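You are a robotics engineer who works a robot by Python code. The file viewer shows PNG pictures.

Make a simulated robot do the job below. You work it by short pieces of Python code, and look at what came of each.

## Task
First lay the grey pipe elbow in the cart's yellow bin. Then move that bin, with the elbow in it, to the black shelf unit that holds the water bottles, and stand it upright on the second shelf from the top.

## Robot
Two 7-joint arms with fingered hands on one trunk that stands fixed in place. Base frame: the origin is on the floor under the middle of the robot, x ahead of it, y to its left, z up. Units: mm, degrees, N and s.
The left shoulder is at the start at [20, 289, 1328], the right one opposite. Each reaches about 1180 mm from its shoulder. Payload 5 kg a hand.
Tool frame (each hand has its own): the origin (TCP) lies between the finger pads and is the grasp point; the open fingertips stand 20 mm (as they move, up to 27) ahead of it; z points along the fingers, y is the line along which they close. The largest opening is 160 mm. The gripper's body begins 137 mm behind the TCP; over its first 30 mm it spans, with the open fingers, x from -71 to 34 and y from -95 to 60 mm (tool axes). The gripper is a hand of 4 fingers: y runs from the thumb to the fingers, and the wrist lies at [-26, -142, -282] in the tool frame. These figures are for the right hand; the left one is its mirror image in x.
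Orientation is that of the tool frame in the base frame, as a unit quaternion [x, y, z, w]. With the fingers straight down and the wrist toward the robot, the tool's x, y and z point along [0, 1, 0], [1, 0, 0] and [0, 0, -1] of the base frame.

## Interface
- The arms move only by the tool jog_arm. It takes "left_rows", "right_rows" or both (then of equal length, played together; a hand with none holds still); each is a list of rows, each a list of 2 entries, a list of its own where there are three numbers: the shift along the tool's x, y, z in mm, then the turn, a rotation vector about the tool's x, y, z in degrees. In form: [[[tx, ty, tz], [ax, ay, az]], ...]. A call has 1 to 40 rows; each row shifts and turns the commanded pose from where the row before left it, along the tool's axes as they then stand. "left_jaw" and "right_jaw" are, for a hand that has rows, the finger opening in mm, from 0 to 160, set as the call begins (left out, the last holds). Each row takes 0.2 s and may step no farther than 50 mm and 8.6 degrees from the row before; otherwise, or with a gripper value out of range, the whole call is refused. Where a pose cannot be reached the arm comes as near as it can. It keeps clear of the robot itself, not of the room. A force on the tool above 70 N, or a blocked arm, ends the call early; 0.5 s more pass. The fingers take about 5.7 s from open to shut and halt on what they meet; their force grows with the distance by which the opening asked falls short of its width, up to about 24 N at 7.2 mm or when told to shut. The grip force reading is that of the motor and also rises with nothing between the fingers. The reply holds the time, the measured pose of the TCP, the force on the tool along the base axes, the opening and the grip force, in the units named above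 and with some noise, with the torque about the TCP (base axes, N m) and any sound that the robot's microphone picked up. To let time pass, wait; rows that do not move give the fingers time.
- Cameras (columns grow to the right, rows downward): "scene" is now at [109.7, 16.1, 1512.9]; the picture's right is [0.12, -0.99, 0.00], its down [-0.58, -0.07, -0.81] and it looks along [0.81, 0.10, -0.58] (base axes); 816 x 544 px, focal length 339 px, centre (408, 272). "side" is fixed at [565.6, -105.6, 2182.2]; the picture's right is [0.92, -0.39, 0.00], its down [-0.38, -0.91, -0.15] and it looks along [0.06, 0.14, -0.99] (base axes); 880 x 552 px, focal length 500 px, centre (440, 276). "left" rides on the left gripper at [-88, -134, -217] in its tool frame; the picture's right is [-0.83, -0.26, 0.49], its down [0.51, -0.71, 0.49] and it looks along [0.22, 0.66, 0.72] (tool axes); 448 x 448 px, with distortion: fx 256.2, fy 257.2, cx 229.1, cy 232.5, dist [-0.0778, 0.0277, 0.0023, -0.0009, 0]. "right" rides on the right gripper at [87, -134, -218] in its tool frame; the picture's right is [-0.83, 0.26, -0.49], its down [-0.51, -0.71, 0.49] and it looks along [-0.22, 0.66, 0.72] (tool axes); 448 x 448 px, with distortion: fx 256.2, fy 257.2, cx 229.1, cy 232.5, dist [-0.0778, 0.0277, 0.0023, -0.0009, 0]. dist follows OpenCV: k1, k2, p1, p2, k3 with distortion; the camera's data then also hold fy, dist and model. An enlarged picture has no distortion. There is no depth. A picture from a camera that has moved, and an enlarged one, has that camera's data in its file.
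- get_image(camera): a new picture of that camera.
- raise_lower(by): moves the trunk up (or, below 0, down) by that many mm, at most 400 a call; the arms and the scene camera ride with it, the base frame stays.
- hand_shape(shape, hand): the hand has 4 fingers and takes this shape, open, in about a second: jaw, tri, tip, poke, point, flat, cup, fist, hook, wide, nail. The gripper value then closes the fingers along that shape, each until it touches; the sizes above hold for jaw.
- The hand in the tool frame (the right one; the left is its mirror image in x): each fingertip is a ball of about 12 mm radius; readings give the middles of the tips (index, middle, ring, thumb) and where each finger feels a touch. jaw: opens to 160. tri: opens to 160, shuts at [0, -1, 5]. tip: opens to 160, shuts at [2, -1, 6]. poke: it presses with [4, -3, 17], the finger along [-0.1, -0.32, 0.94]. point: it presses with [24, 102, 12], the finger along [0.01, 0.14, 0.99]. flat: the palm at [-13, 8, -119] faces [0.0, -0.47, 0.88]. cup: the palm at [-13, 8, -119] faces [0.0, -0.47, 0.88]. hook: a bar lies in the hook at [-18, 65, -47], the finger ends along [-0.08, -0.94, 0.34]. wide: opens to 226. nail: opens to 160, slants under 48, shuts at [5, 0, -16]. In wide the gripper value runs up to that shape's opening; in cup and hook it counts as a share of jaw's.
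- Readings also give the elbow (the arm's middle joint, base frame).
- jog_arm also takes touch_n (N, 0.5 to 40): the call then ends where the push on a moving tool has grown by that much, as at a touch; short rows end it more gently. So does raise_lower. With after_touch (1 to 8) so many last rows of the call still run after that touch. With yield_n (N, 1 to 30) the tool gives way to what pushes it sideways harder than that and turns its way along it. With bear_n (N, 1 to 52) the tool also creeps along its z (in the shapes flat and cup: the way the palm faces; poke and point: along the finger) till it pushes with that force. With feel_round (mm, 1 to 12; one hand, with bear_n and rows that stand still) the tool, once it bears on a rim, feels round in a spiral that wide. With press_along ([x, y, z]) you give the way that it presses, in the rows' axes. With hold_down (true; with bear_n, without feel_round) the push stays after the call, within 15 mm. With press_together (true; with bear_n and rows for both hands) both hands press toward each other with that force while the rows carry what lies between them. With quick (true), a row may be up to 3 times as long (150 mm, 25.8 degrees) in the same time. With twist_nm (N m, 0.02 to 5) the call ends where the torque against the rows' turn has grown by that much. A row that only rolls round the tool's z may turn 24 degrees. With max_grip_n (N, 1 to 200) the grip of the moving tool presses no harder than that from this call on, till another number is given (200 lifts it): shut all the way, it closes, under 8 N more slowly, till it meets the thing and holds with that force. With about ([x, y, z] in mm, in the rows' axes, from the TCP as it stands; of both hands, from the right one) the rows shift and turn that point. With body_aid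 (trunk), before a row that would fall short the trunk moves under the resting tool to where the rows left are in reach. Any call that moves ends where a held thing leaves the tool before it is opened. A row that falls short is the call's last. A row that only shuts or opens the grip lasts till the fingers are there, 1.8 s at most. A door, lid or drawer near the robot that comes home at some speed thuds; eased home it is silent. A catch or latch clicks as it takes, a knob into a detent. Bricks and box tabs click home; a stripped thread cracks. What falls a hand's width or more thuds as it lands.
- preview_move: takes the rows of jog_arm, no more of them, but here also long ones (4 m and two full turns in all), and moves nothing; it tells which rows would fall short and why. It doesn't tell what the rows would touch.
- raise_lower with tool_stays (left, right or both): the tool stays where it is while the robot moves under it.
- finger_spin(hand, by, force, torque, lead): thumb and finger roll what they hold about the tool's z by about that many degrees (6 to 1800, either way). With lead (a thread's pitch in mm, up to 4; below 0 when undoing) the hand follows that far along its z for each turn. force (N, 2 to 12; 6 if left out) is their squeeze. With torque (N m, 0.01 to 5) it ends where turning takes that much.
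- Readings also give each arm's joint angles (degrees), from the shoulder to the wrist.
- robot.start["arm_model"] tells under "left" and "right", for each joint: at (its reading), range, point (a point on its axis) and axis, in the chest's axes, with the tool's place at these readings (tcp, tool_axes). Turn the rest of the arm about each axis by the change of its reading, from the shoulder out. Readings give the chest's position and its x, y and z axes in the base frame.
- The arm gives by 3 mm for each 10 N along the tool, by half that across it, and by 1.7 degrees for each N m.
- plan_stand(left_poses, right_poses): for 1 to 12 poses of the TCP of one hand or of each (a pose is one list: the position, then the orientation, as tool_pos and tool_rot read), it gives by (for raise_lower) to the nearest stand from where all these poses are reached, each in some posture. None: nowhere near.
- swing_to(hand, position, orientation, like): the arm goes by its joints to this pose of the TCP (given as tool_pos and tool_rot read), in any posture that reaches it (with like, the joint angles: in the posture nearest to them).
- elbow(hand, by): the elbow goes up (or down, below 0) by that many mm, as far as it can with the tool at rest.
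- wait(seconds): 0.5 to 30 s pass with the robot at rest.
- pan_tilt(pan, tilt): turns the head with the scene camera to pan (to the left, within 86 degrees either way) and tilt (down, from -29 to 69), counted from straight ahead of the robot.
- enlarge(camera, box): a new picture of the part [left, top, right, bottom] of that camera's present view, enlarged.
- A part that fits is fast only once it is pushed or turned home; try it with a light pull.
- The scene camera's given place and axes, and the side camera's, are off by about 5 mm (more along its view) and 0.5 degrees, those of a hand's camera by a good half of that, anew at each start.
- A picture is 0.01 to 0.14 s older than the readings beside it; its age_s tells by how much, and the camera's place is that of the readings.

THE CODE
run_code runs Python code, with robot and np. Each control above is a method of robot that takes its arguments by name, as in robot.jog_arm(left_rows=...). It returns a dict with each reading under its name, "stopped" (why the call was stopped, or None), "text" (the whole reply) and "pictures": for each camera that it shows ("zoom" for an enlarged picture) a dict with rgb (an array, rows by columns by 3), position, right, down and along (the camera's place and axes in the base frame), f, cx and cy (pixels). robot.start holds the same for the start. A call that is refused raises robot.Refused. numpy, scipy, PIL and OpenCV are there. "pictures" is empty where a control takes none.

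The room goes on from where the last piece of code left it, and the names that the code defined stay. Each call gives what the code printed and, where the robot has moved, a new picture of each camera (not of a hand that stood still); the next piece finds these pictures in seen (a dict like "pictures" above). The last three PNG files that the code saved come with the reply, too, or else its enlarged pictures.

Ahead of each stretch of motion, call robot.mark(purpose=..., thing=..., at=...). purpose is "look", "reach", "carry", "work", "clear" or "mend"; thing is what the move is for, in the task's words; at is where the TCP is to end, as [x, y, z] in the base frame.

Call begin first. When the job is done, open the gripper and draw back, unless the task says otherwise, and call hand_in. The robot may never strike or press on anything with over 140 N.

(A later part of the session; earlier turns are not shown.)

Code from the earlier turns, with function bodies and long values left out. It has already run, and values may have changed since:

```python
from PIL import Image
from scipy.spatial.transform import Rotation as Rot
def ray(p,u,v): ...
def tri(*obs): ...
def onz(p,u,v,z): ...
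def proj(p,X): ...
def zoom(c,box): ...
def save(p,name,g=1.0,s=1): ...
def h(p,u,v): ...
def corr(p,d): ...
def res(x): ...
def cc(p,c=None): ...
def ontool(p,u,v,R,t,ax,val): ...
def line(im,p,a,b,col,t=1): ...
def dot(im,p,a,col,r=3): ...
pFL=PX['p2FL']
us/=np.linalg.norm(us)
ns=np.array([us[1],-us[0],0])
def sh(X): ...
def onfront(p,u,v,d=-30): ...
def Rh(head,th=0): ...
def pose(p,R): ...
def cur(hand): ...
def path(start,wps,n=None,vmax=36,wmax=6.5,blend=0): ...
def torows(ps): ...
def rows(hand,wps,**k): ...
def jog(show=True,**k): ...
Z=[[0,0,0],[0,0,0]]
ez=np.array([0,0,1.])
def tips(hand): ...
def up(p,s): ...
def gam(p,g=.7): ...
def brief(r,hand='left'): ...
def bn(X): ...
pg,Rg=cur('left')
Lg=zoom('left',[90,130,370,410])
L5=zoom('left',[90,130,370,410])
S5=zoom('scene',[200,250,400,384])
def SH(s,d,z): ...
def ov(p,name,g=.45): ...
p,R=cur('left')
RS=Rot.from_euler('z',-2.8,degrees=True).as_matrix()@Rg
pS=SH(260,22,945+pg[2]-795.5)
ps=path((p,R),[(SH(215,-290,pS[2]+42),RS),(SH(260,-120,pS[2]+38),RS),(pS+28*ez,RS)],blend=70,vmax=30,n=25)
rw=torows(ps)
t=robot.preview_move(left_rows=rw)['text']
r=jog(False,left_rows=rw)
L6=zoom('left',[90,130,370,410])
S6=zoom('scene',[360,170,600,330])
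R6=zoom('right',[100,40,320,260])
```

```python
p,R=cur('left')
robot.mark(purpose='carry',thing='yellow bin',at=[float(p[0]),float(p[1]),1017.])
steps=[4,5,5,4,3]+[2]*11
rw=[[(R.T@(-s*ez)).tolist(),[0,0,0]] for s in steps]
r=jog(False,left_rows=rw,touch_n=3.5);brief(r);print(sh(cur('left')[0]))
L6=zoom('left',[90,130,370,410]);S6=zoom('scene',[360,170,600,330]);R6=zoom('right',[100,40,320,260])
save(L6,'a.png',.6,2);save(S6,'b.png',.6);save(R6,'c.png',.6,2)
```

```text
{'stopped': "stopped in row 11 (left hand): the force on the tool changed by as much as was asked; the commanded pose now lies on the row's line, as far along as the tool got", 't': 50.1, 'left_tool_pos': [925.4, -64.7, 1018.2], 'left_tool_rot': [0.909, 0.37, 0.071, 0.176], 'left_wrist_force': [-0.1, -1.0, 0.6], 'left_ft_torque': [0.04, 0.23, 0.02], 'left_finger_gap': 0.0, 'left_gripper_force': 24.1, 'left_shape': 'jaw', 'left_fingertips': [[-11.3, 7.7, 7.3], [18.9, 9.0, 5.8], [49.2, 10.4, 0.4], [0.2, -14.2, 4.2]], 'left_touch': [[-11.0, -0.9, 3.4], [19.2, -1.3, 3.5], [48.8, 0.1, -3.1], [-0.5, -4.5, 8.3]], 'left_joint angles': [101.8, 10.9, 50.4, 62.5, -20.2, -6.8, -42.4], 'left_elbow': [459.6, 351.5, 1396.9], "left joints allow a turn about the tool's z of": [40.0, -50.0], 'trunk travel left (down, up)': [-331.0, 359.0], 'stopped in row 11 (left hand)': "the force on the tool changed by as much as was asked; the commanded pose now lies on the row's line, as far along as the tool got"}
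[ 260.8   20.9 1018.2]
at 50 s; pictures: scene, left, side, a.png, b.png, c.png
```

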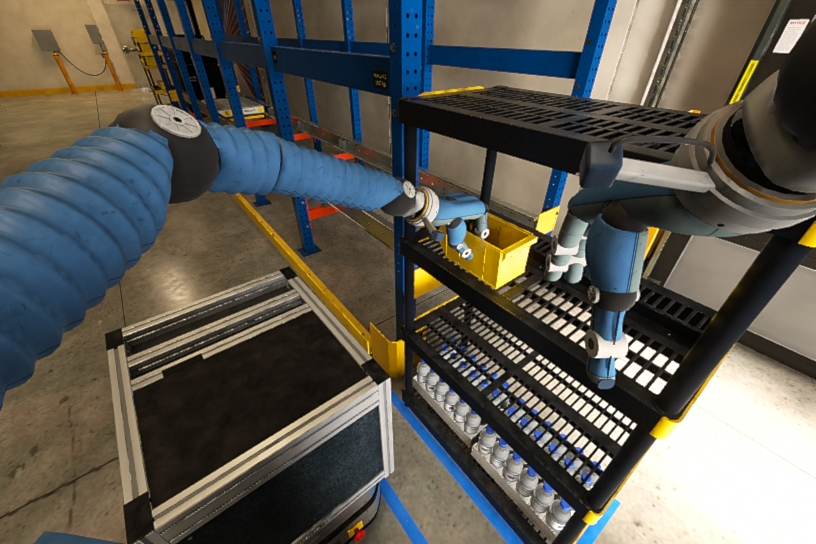

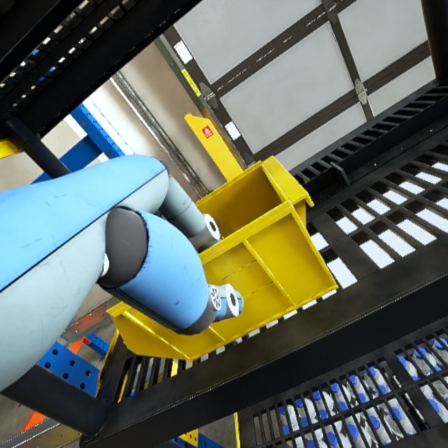

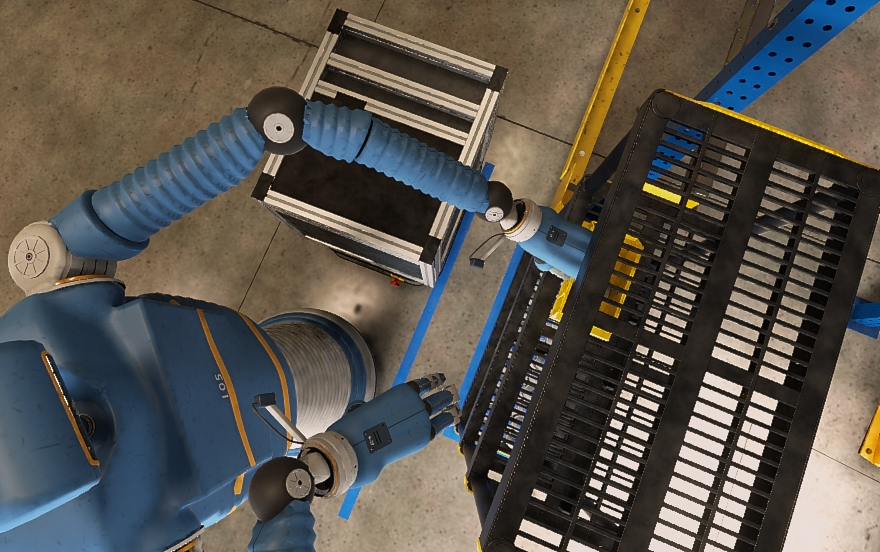

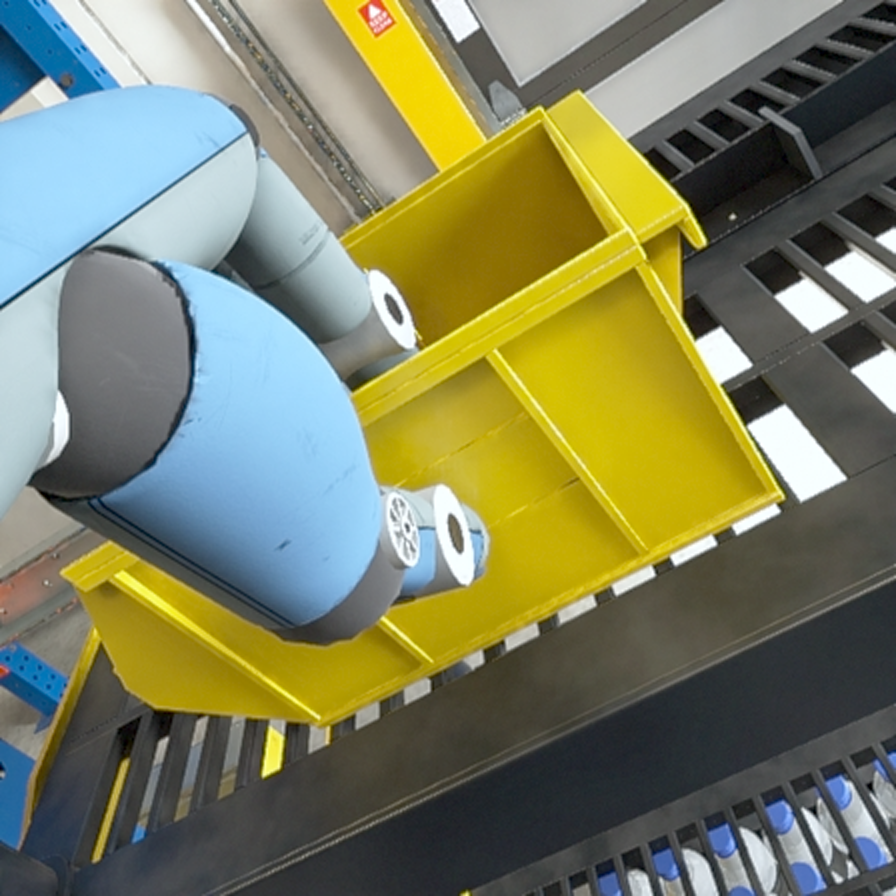

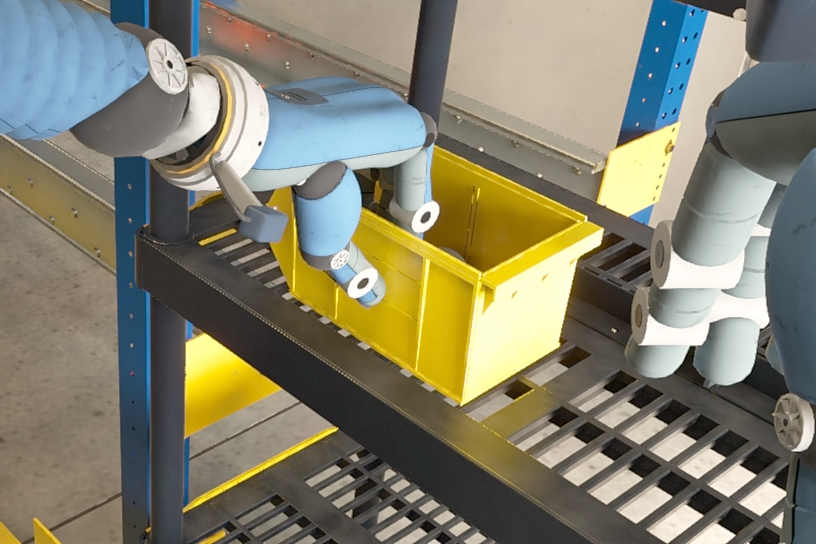

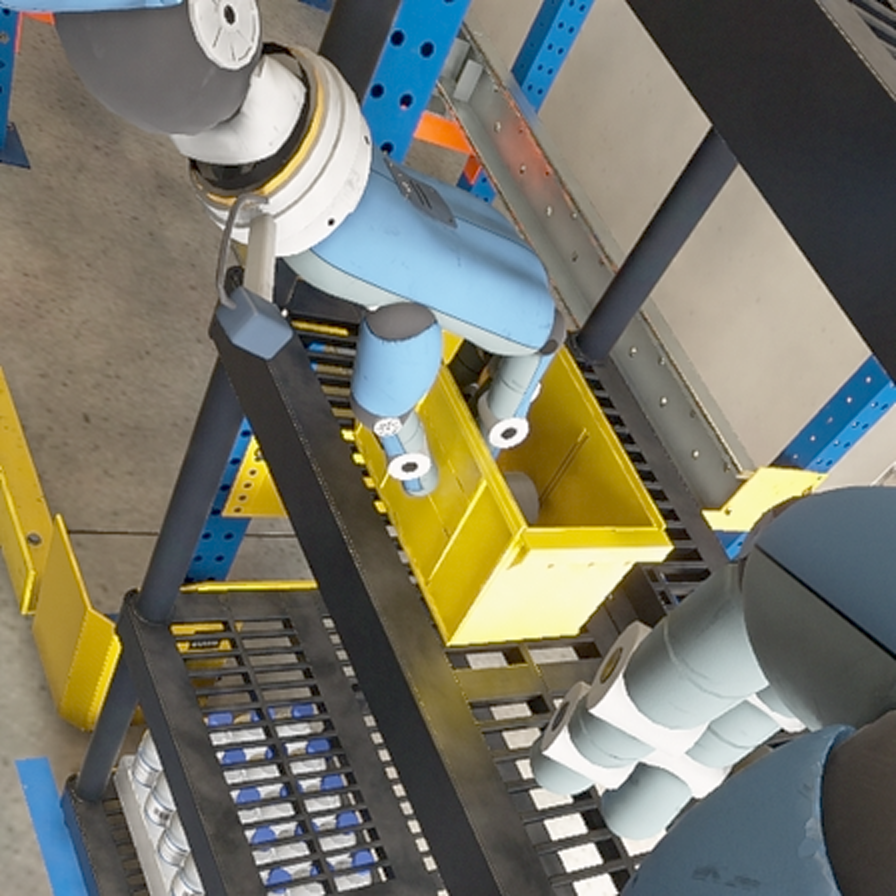

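```python
p,R=cur('left')
end=p+84*ez-230*ns
robot.mark(purpose='clear',thing='yellow bin',at=end.tolist())
r=jog(False,left_rows=[Z],left_jaw=50);brief(r)
assert r['left_finger_gap']>35 and not any(r.get('left_touch') or [])
ps=path(cur('left'),[(p+84*ez,R),(end,R)],blend=22,vmax=26,n=17)
print(np.array([sh(q[0]) for q in ps]))
rw=torows(ps)
t=robot.preview_move(left_rows=rw)['text'];assert t.startswith('every'),t
r=jog(False,left_rows=rw);brief(r)
L6=zoom('left',[120,130,400,410]);S6=zoom('scene',[390,180,590,314]);R6=zoom('right',[130,70,310,250])
save(L6,'a.png',.6,2);save(S6,'b.png',.6);save(R6,'c.png',.6,2)
```

```text
{'stopped': None, 't': 51.6, 'left_tool_pos': [925.7, -64.5, 1017.9], 'left_tool_rot': [0.909, 0.37, 0.073, 0.176], 'left_wrist_force': [-0.4, 0.0, 0.3], 'left_mean force': [0.2, -0.11, 0.55], 'left_ft_torque': [0.0, -0.06, 0.0], 'left_finger_gap': 48.9, 'left_gripper_force': 0.1, 'left_shape': 'jaw', 'left_fingertips': [[-11.6, 37.4, 7.0], [20.1, 36.7, 5.9], [48.6, 37.1, 0.5], [0.9, -39.3, 5.0]], 'left_joint angles': [101.6, 11.0, 50.6, 62.6, -20.3, -6.5, -42.6], 'left_elbow': [457.9, 345.9, 1397.4], "left joints allow a turn about the tool's z of": [40.0, -50.0], 'trunk travel left (down, up)': [-331.0, 359.0]}
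[[ 260.5   21.  1017.9]
 [ 260.5   21.  1021.1]
 [ 260.5   21.  1030.6]
 [ 260.6   21.  1046.4]
 [ 260.7   21.  1068.5]
 [ 260.8   19.3 1090.6]
 [ 260.8    6.5 1101.4]
 [ 260.8  -16.4 1102.2]
 [ 260.8  -40.1 1102.2]
 [ 260.8  -63.8 1102.2]
 [ 260.8  -87.4 1102.2]
 [ 260.8 -111.1 1102.2]
 [ 260.8 -134.8 1102.2]
 [ 260.8 -158.4 1102.2]
 [ 260.8 -180.6 1102.2]
 [ 260.8 -196.4 1102.2]
 [ 260.8 -205.9 1102.2]
 [ 260.8 -209.1 1102.2]]
{'stopped': None, 't': 56.1, 'left_tool_pos': [761.5, 99.0, 1101.9], 'left_tool_rot': [0.909, 0.371, 0.069, 0.176], 'left_wrist_force': [-0.5, -0.1, -0.5], 'left_ft_torque': [-0.01, -0.01, 0.02], 'left_finger_gap': 48.9, 'left_gripper_force': 0.0, 'left_shape': 'jaw', 'left_fingertips': [[-11.6, 37.4, 7.0], [20.1, 36.7, 5.9], [48.4, 37.8, -0.2], [-0.7, -39.2, 5.0]], 'left_joint angles': [125.5, 34.8, 37.6, 103.5, -22.3, 2.6, -41.3], 'left_elbow': [347.5, 527.9, 1526.5], "left joints allow a turn about the tool's z of": [170.0, -80.0], 'trunk travel left (down, up)': [-331.0, 359.0]}
at 56 s; pictures: scene, left, side, a.png, b.png, c.png
```

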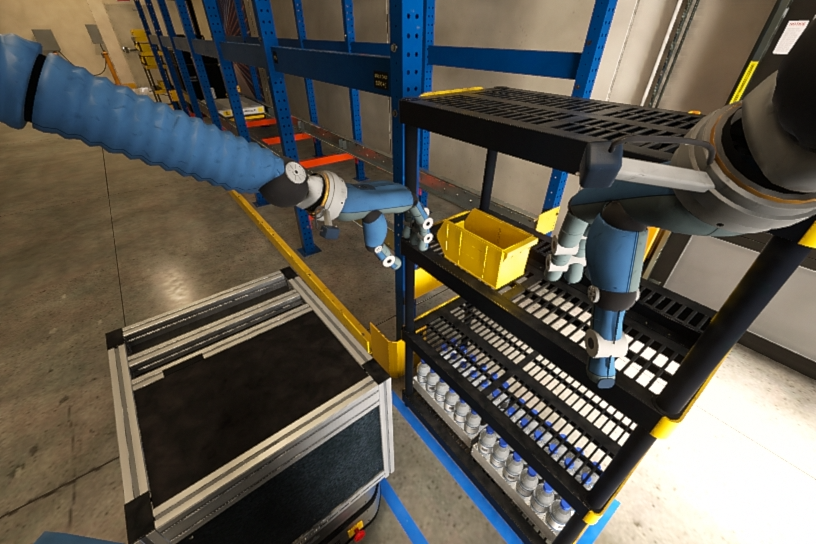

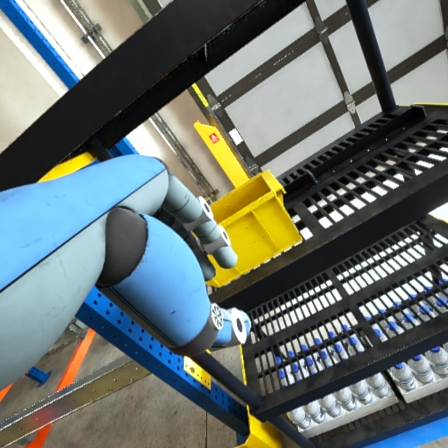

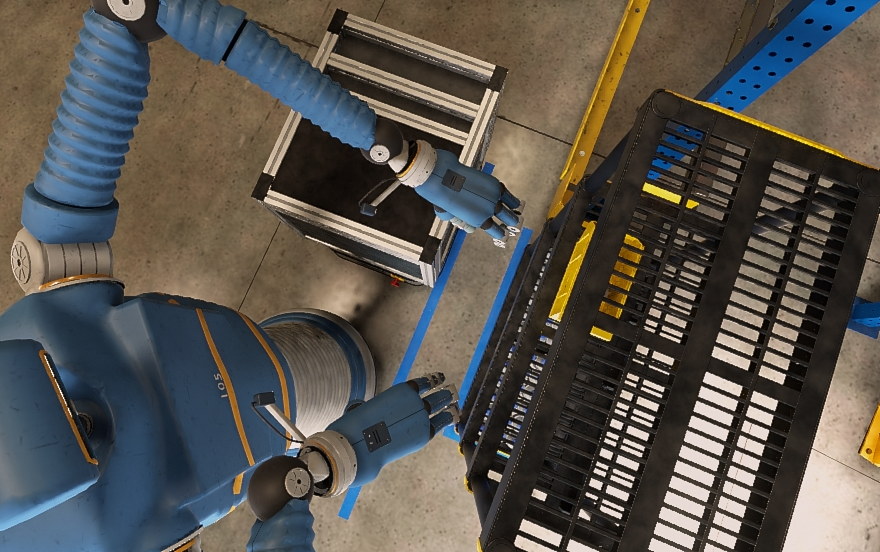

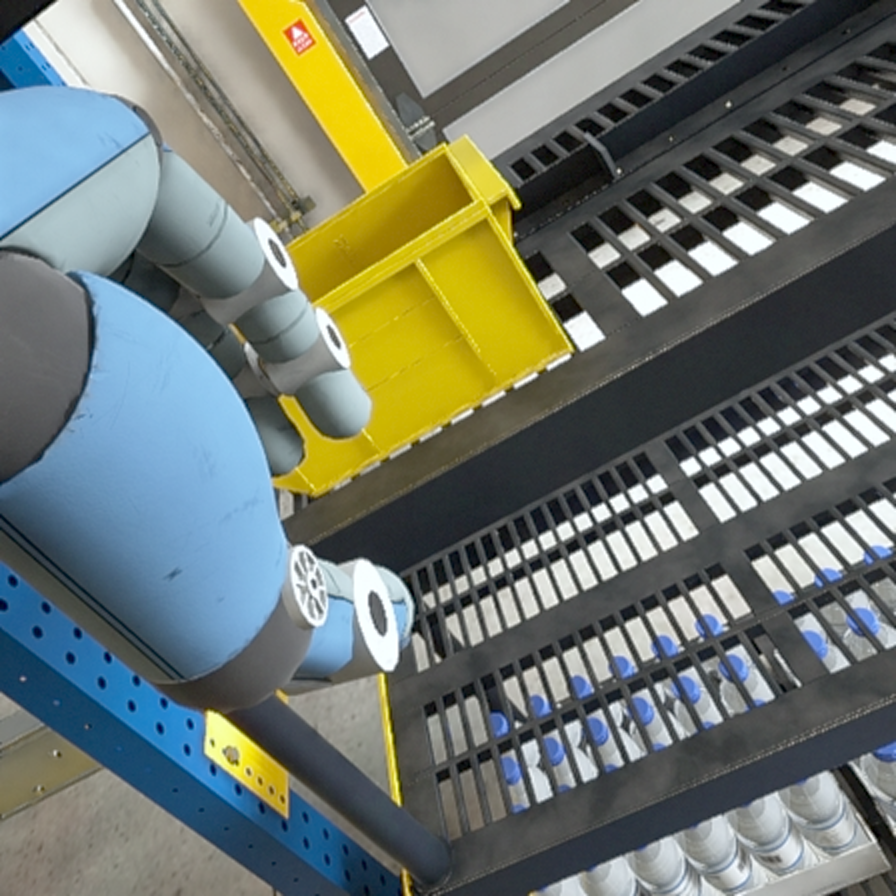

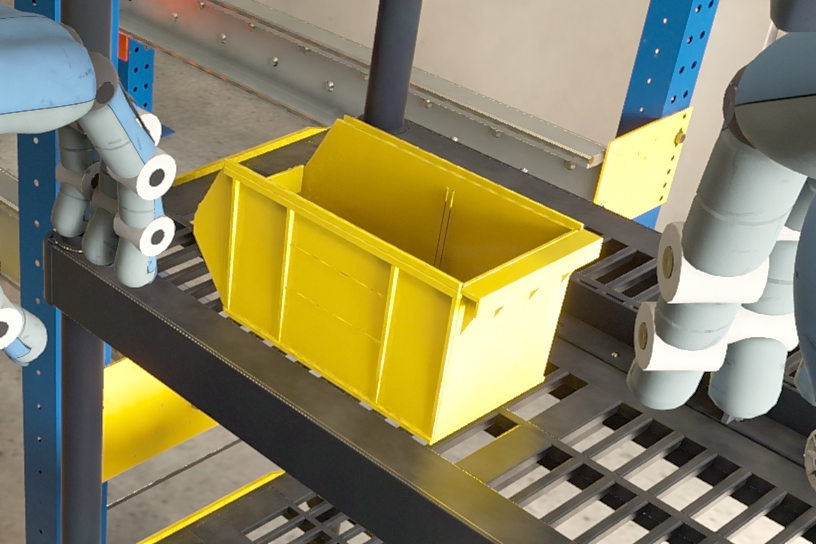

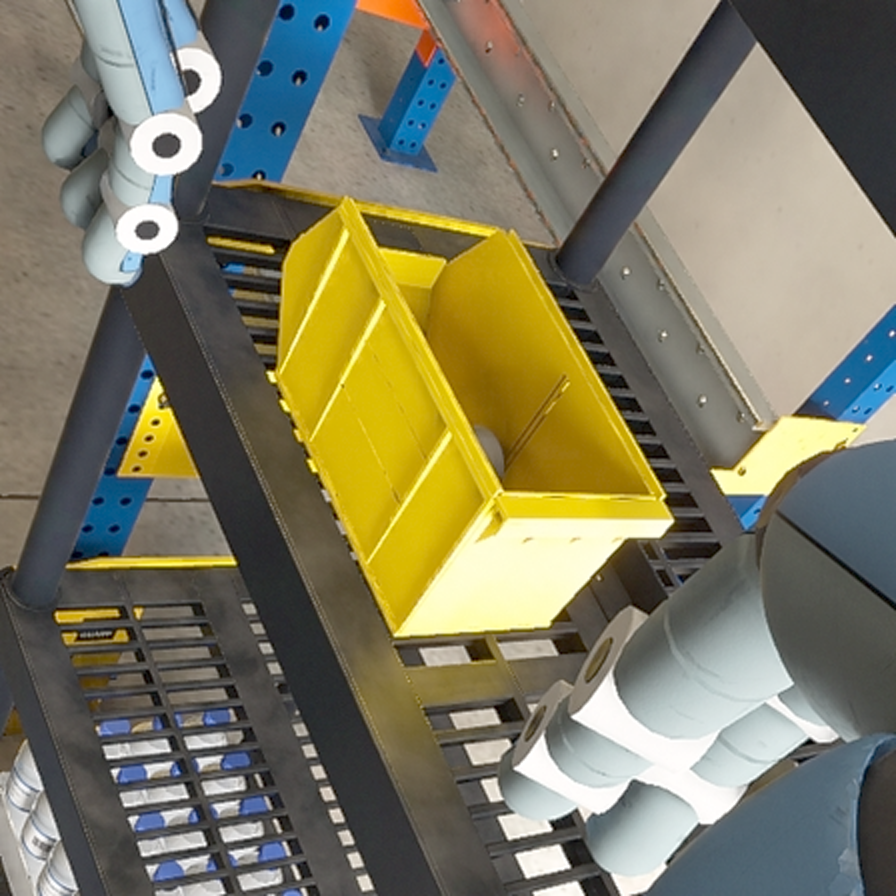

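```python
for n,a,b in [('botNL',(431,444),(394,636)),('botNR',(544,379),(551,626)),('botFL',(223,313),(274,378)),('rimFL',(225,161),(345,198)),('rimFR',(347,115),(512,230)),('lipNR',(602,237),(673,519)),('lipNL',(476,298),(505,518))]:
    X,e=tri((cc(S6,'scene'),*a),h(R6,*b));print(n,sh(X),e)
T6=zoom('side',[520,200,700,350]);save(T6,'a.png',.6)
```

```text
botNL [351.1  27.9 929.1] [1.3, 1.3]
botNR [342.3 167.1 917.6] [2.1, 2.1]
botFL [132.1  36.5 918.2] [1.4, 1.4]
rimFL [ 124.4   33.1 1051. ] [0.2, 0.2]
rimFR [ 126.8  159.3 1053.4] [0.2, 0.2]
lipNR [ 355.1  172.6 1042.6] [1.3, 1.3]
lipNL [ 360.3   33.  1048.9] [1.9, 1.9]
at 56 s; pictures: a.png
```

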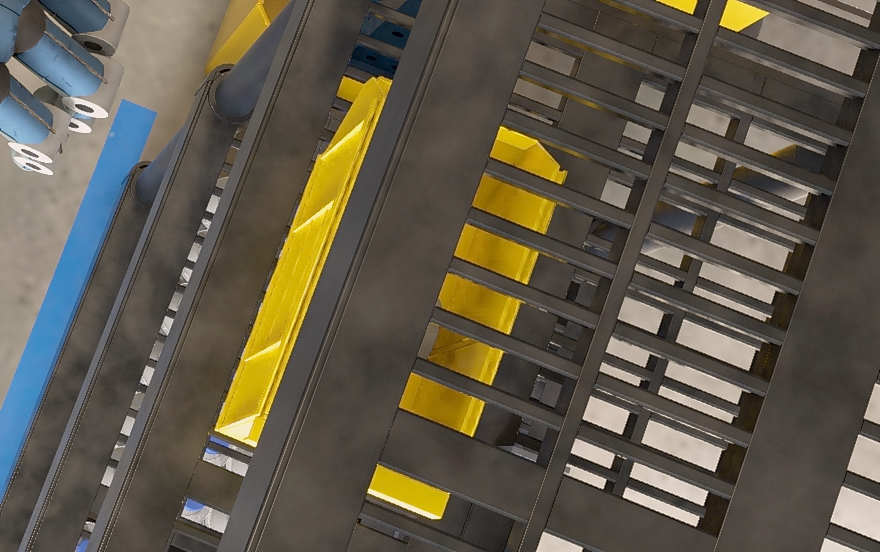

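Request:
hand_in()

```text
Handed in.
```

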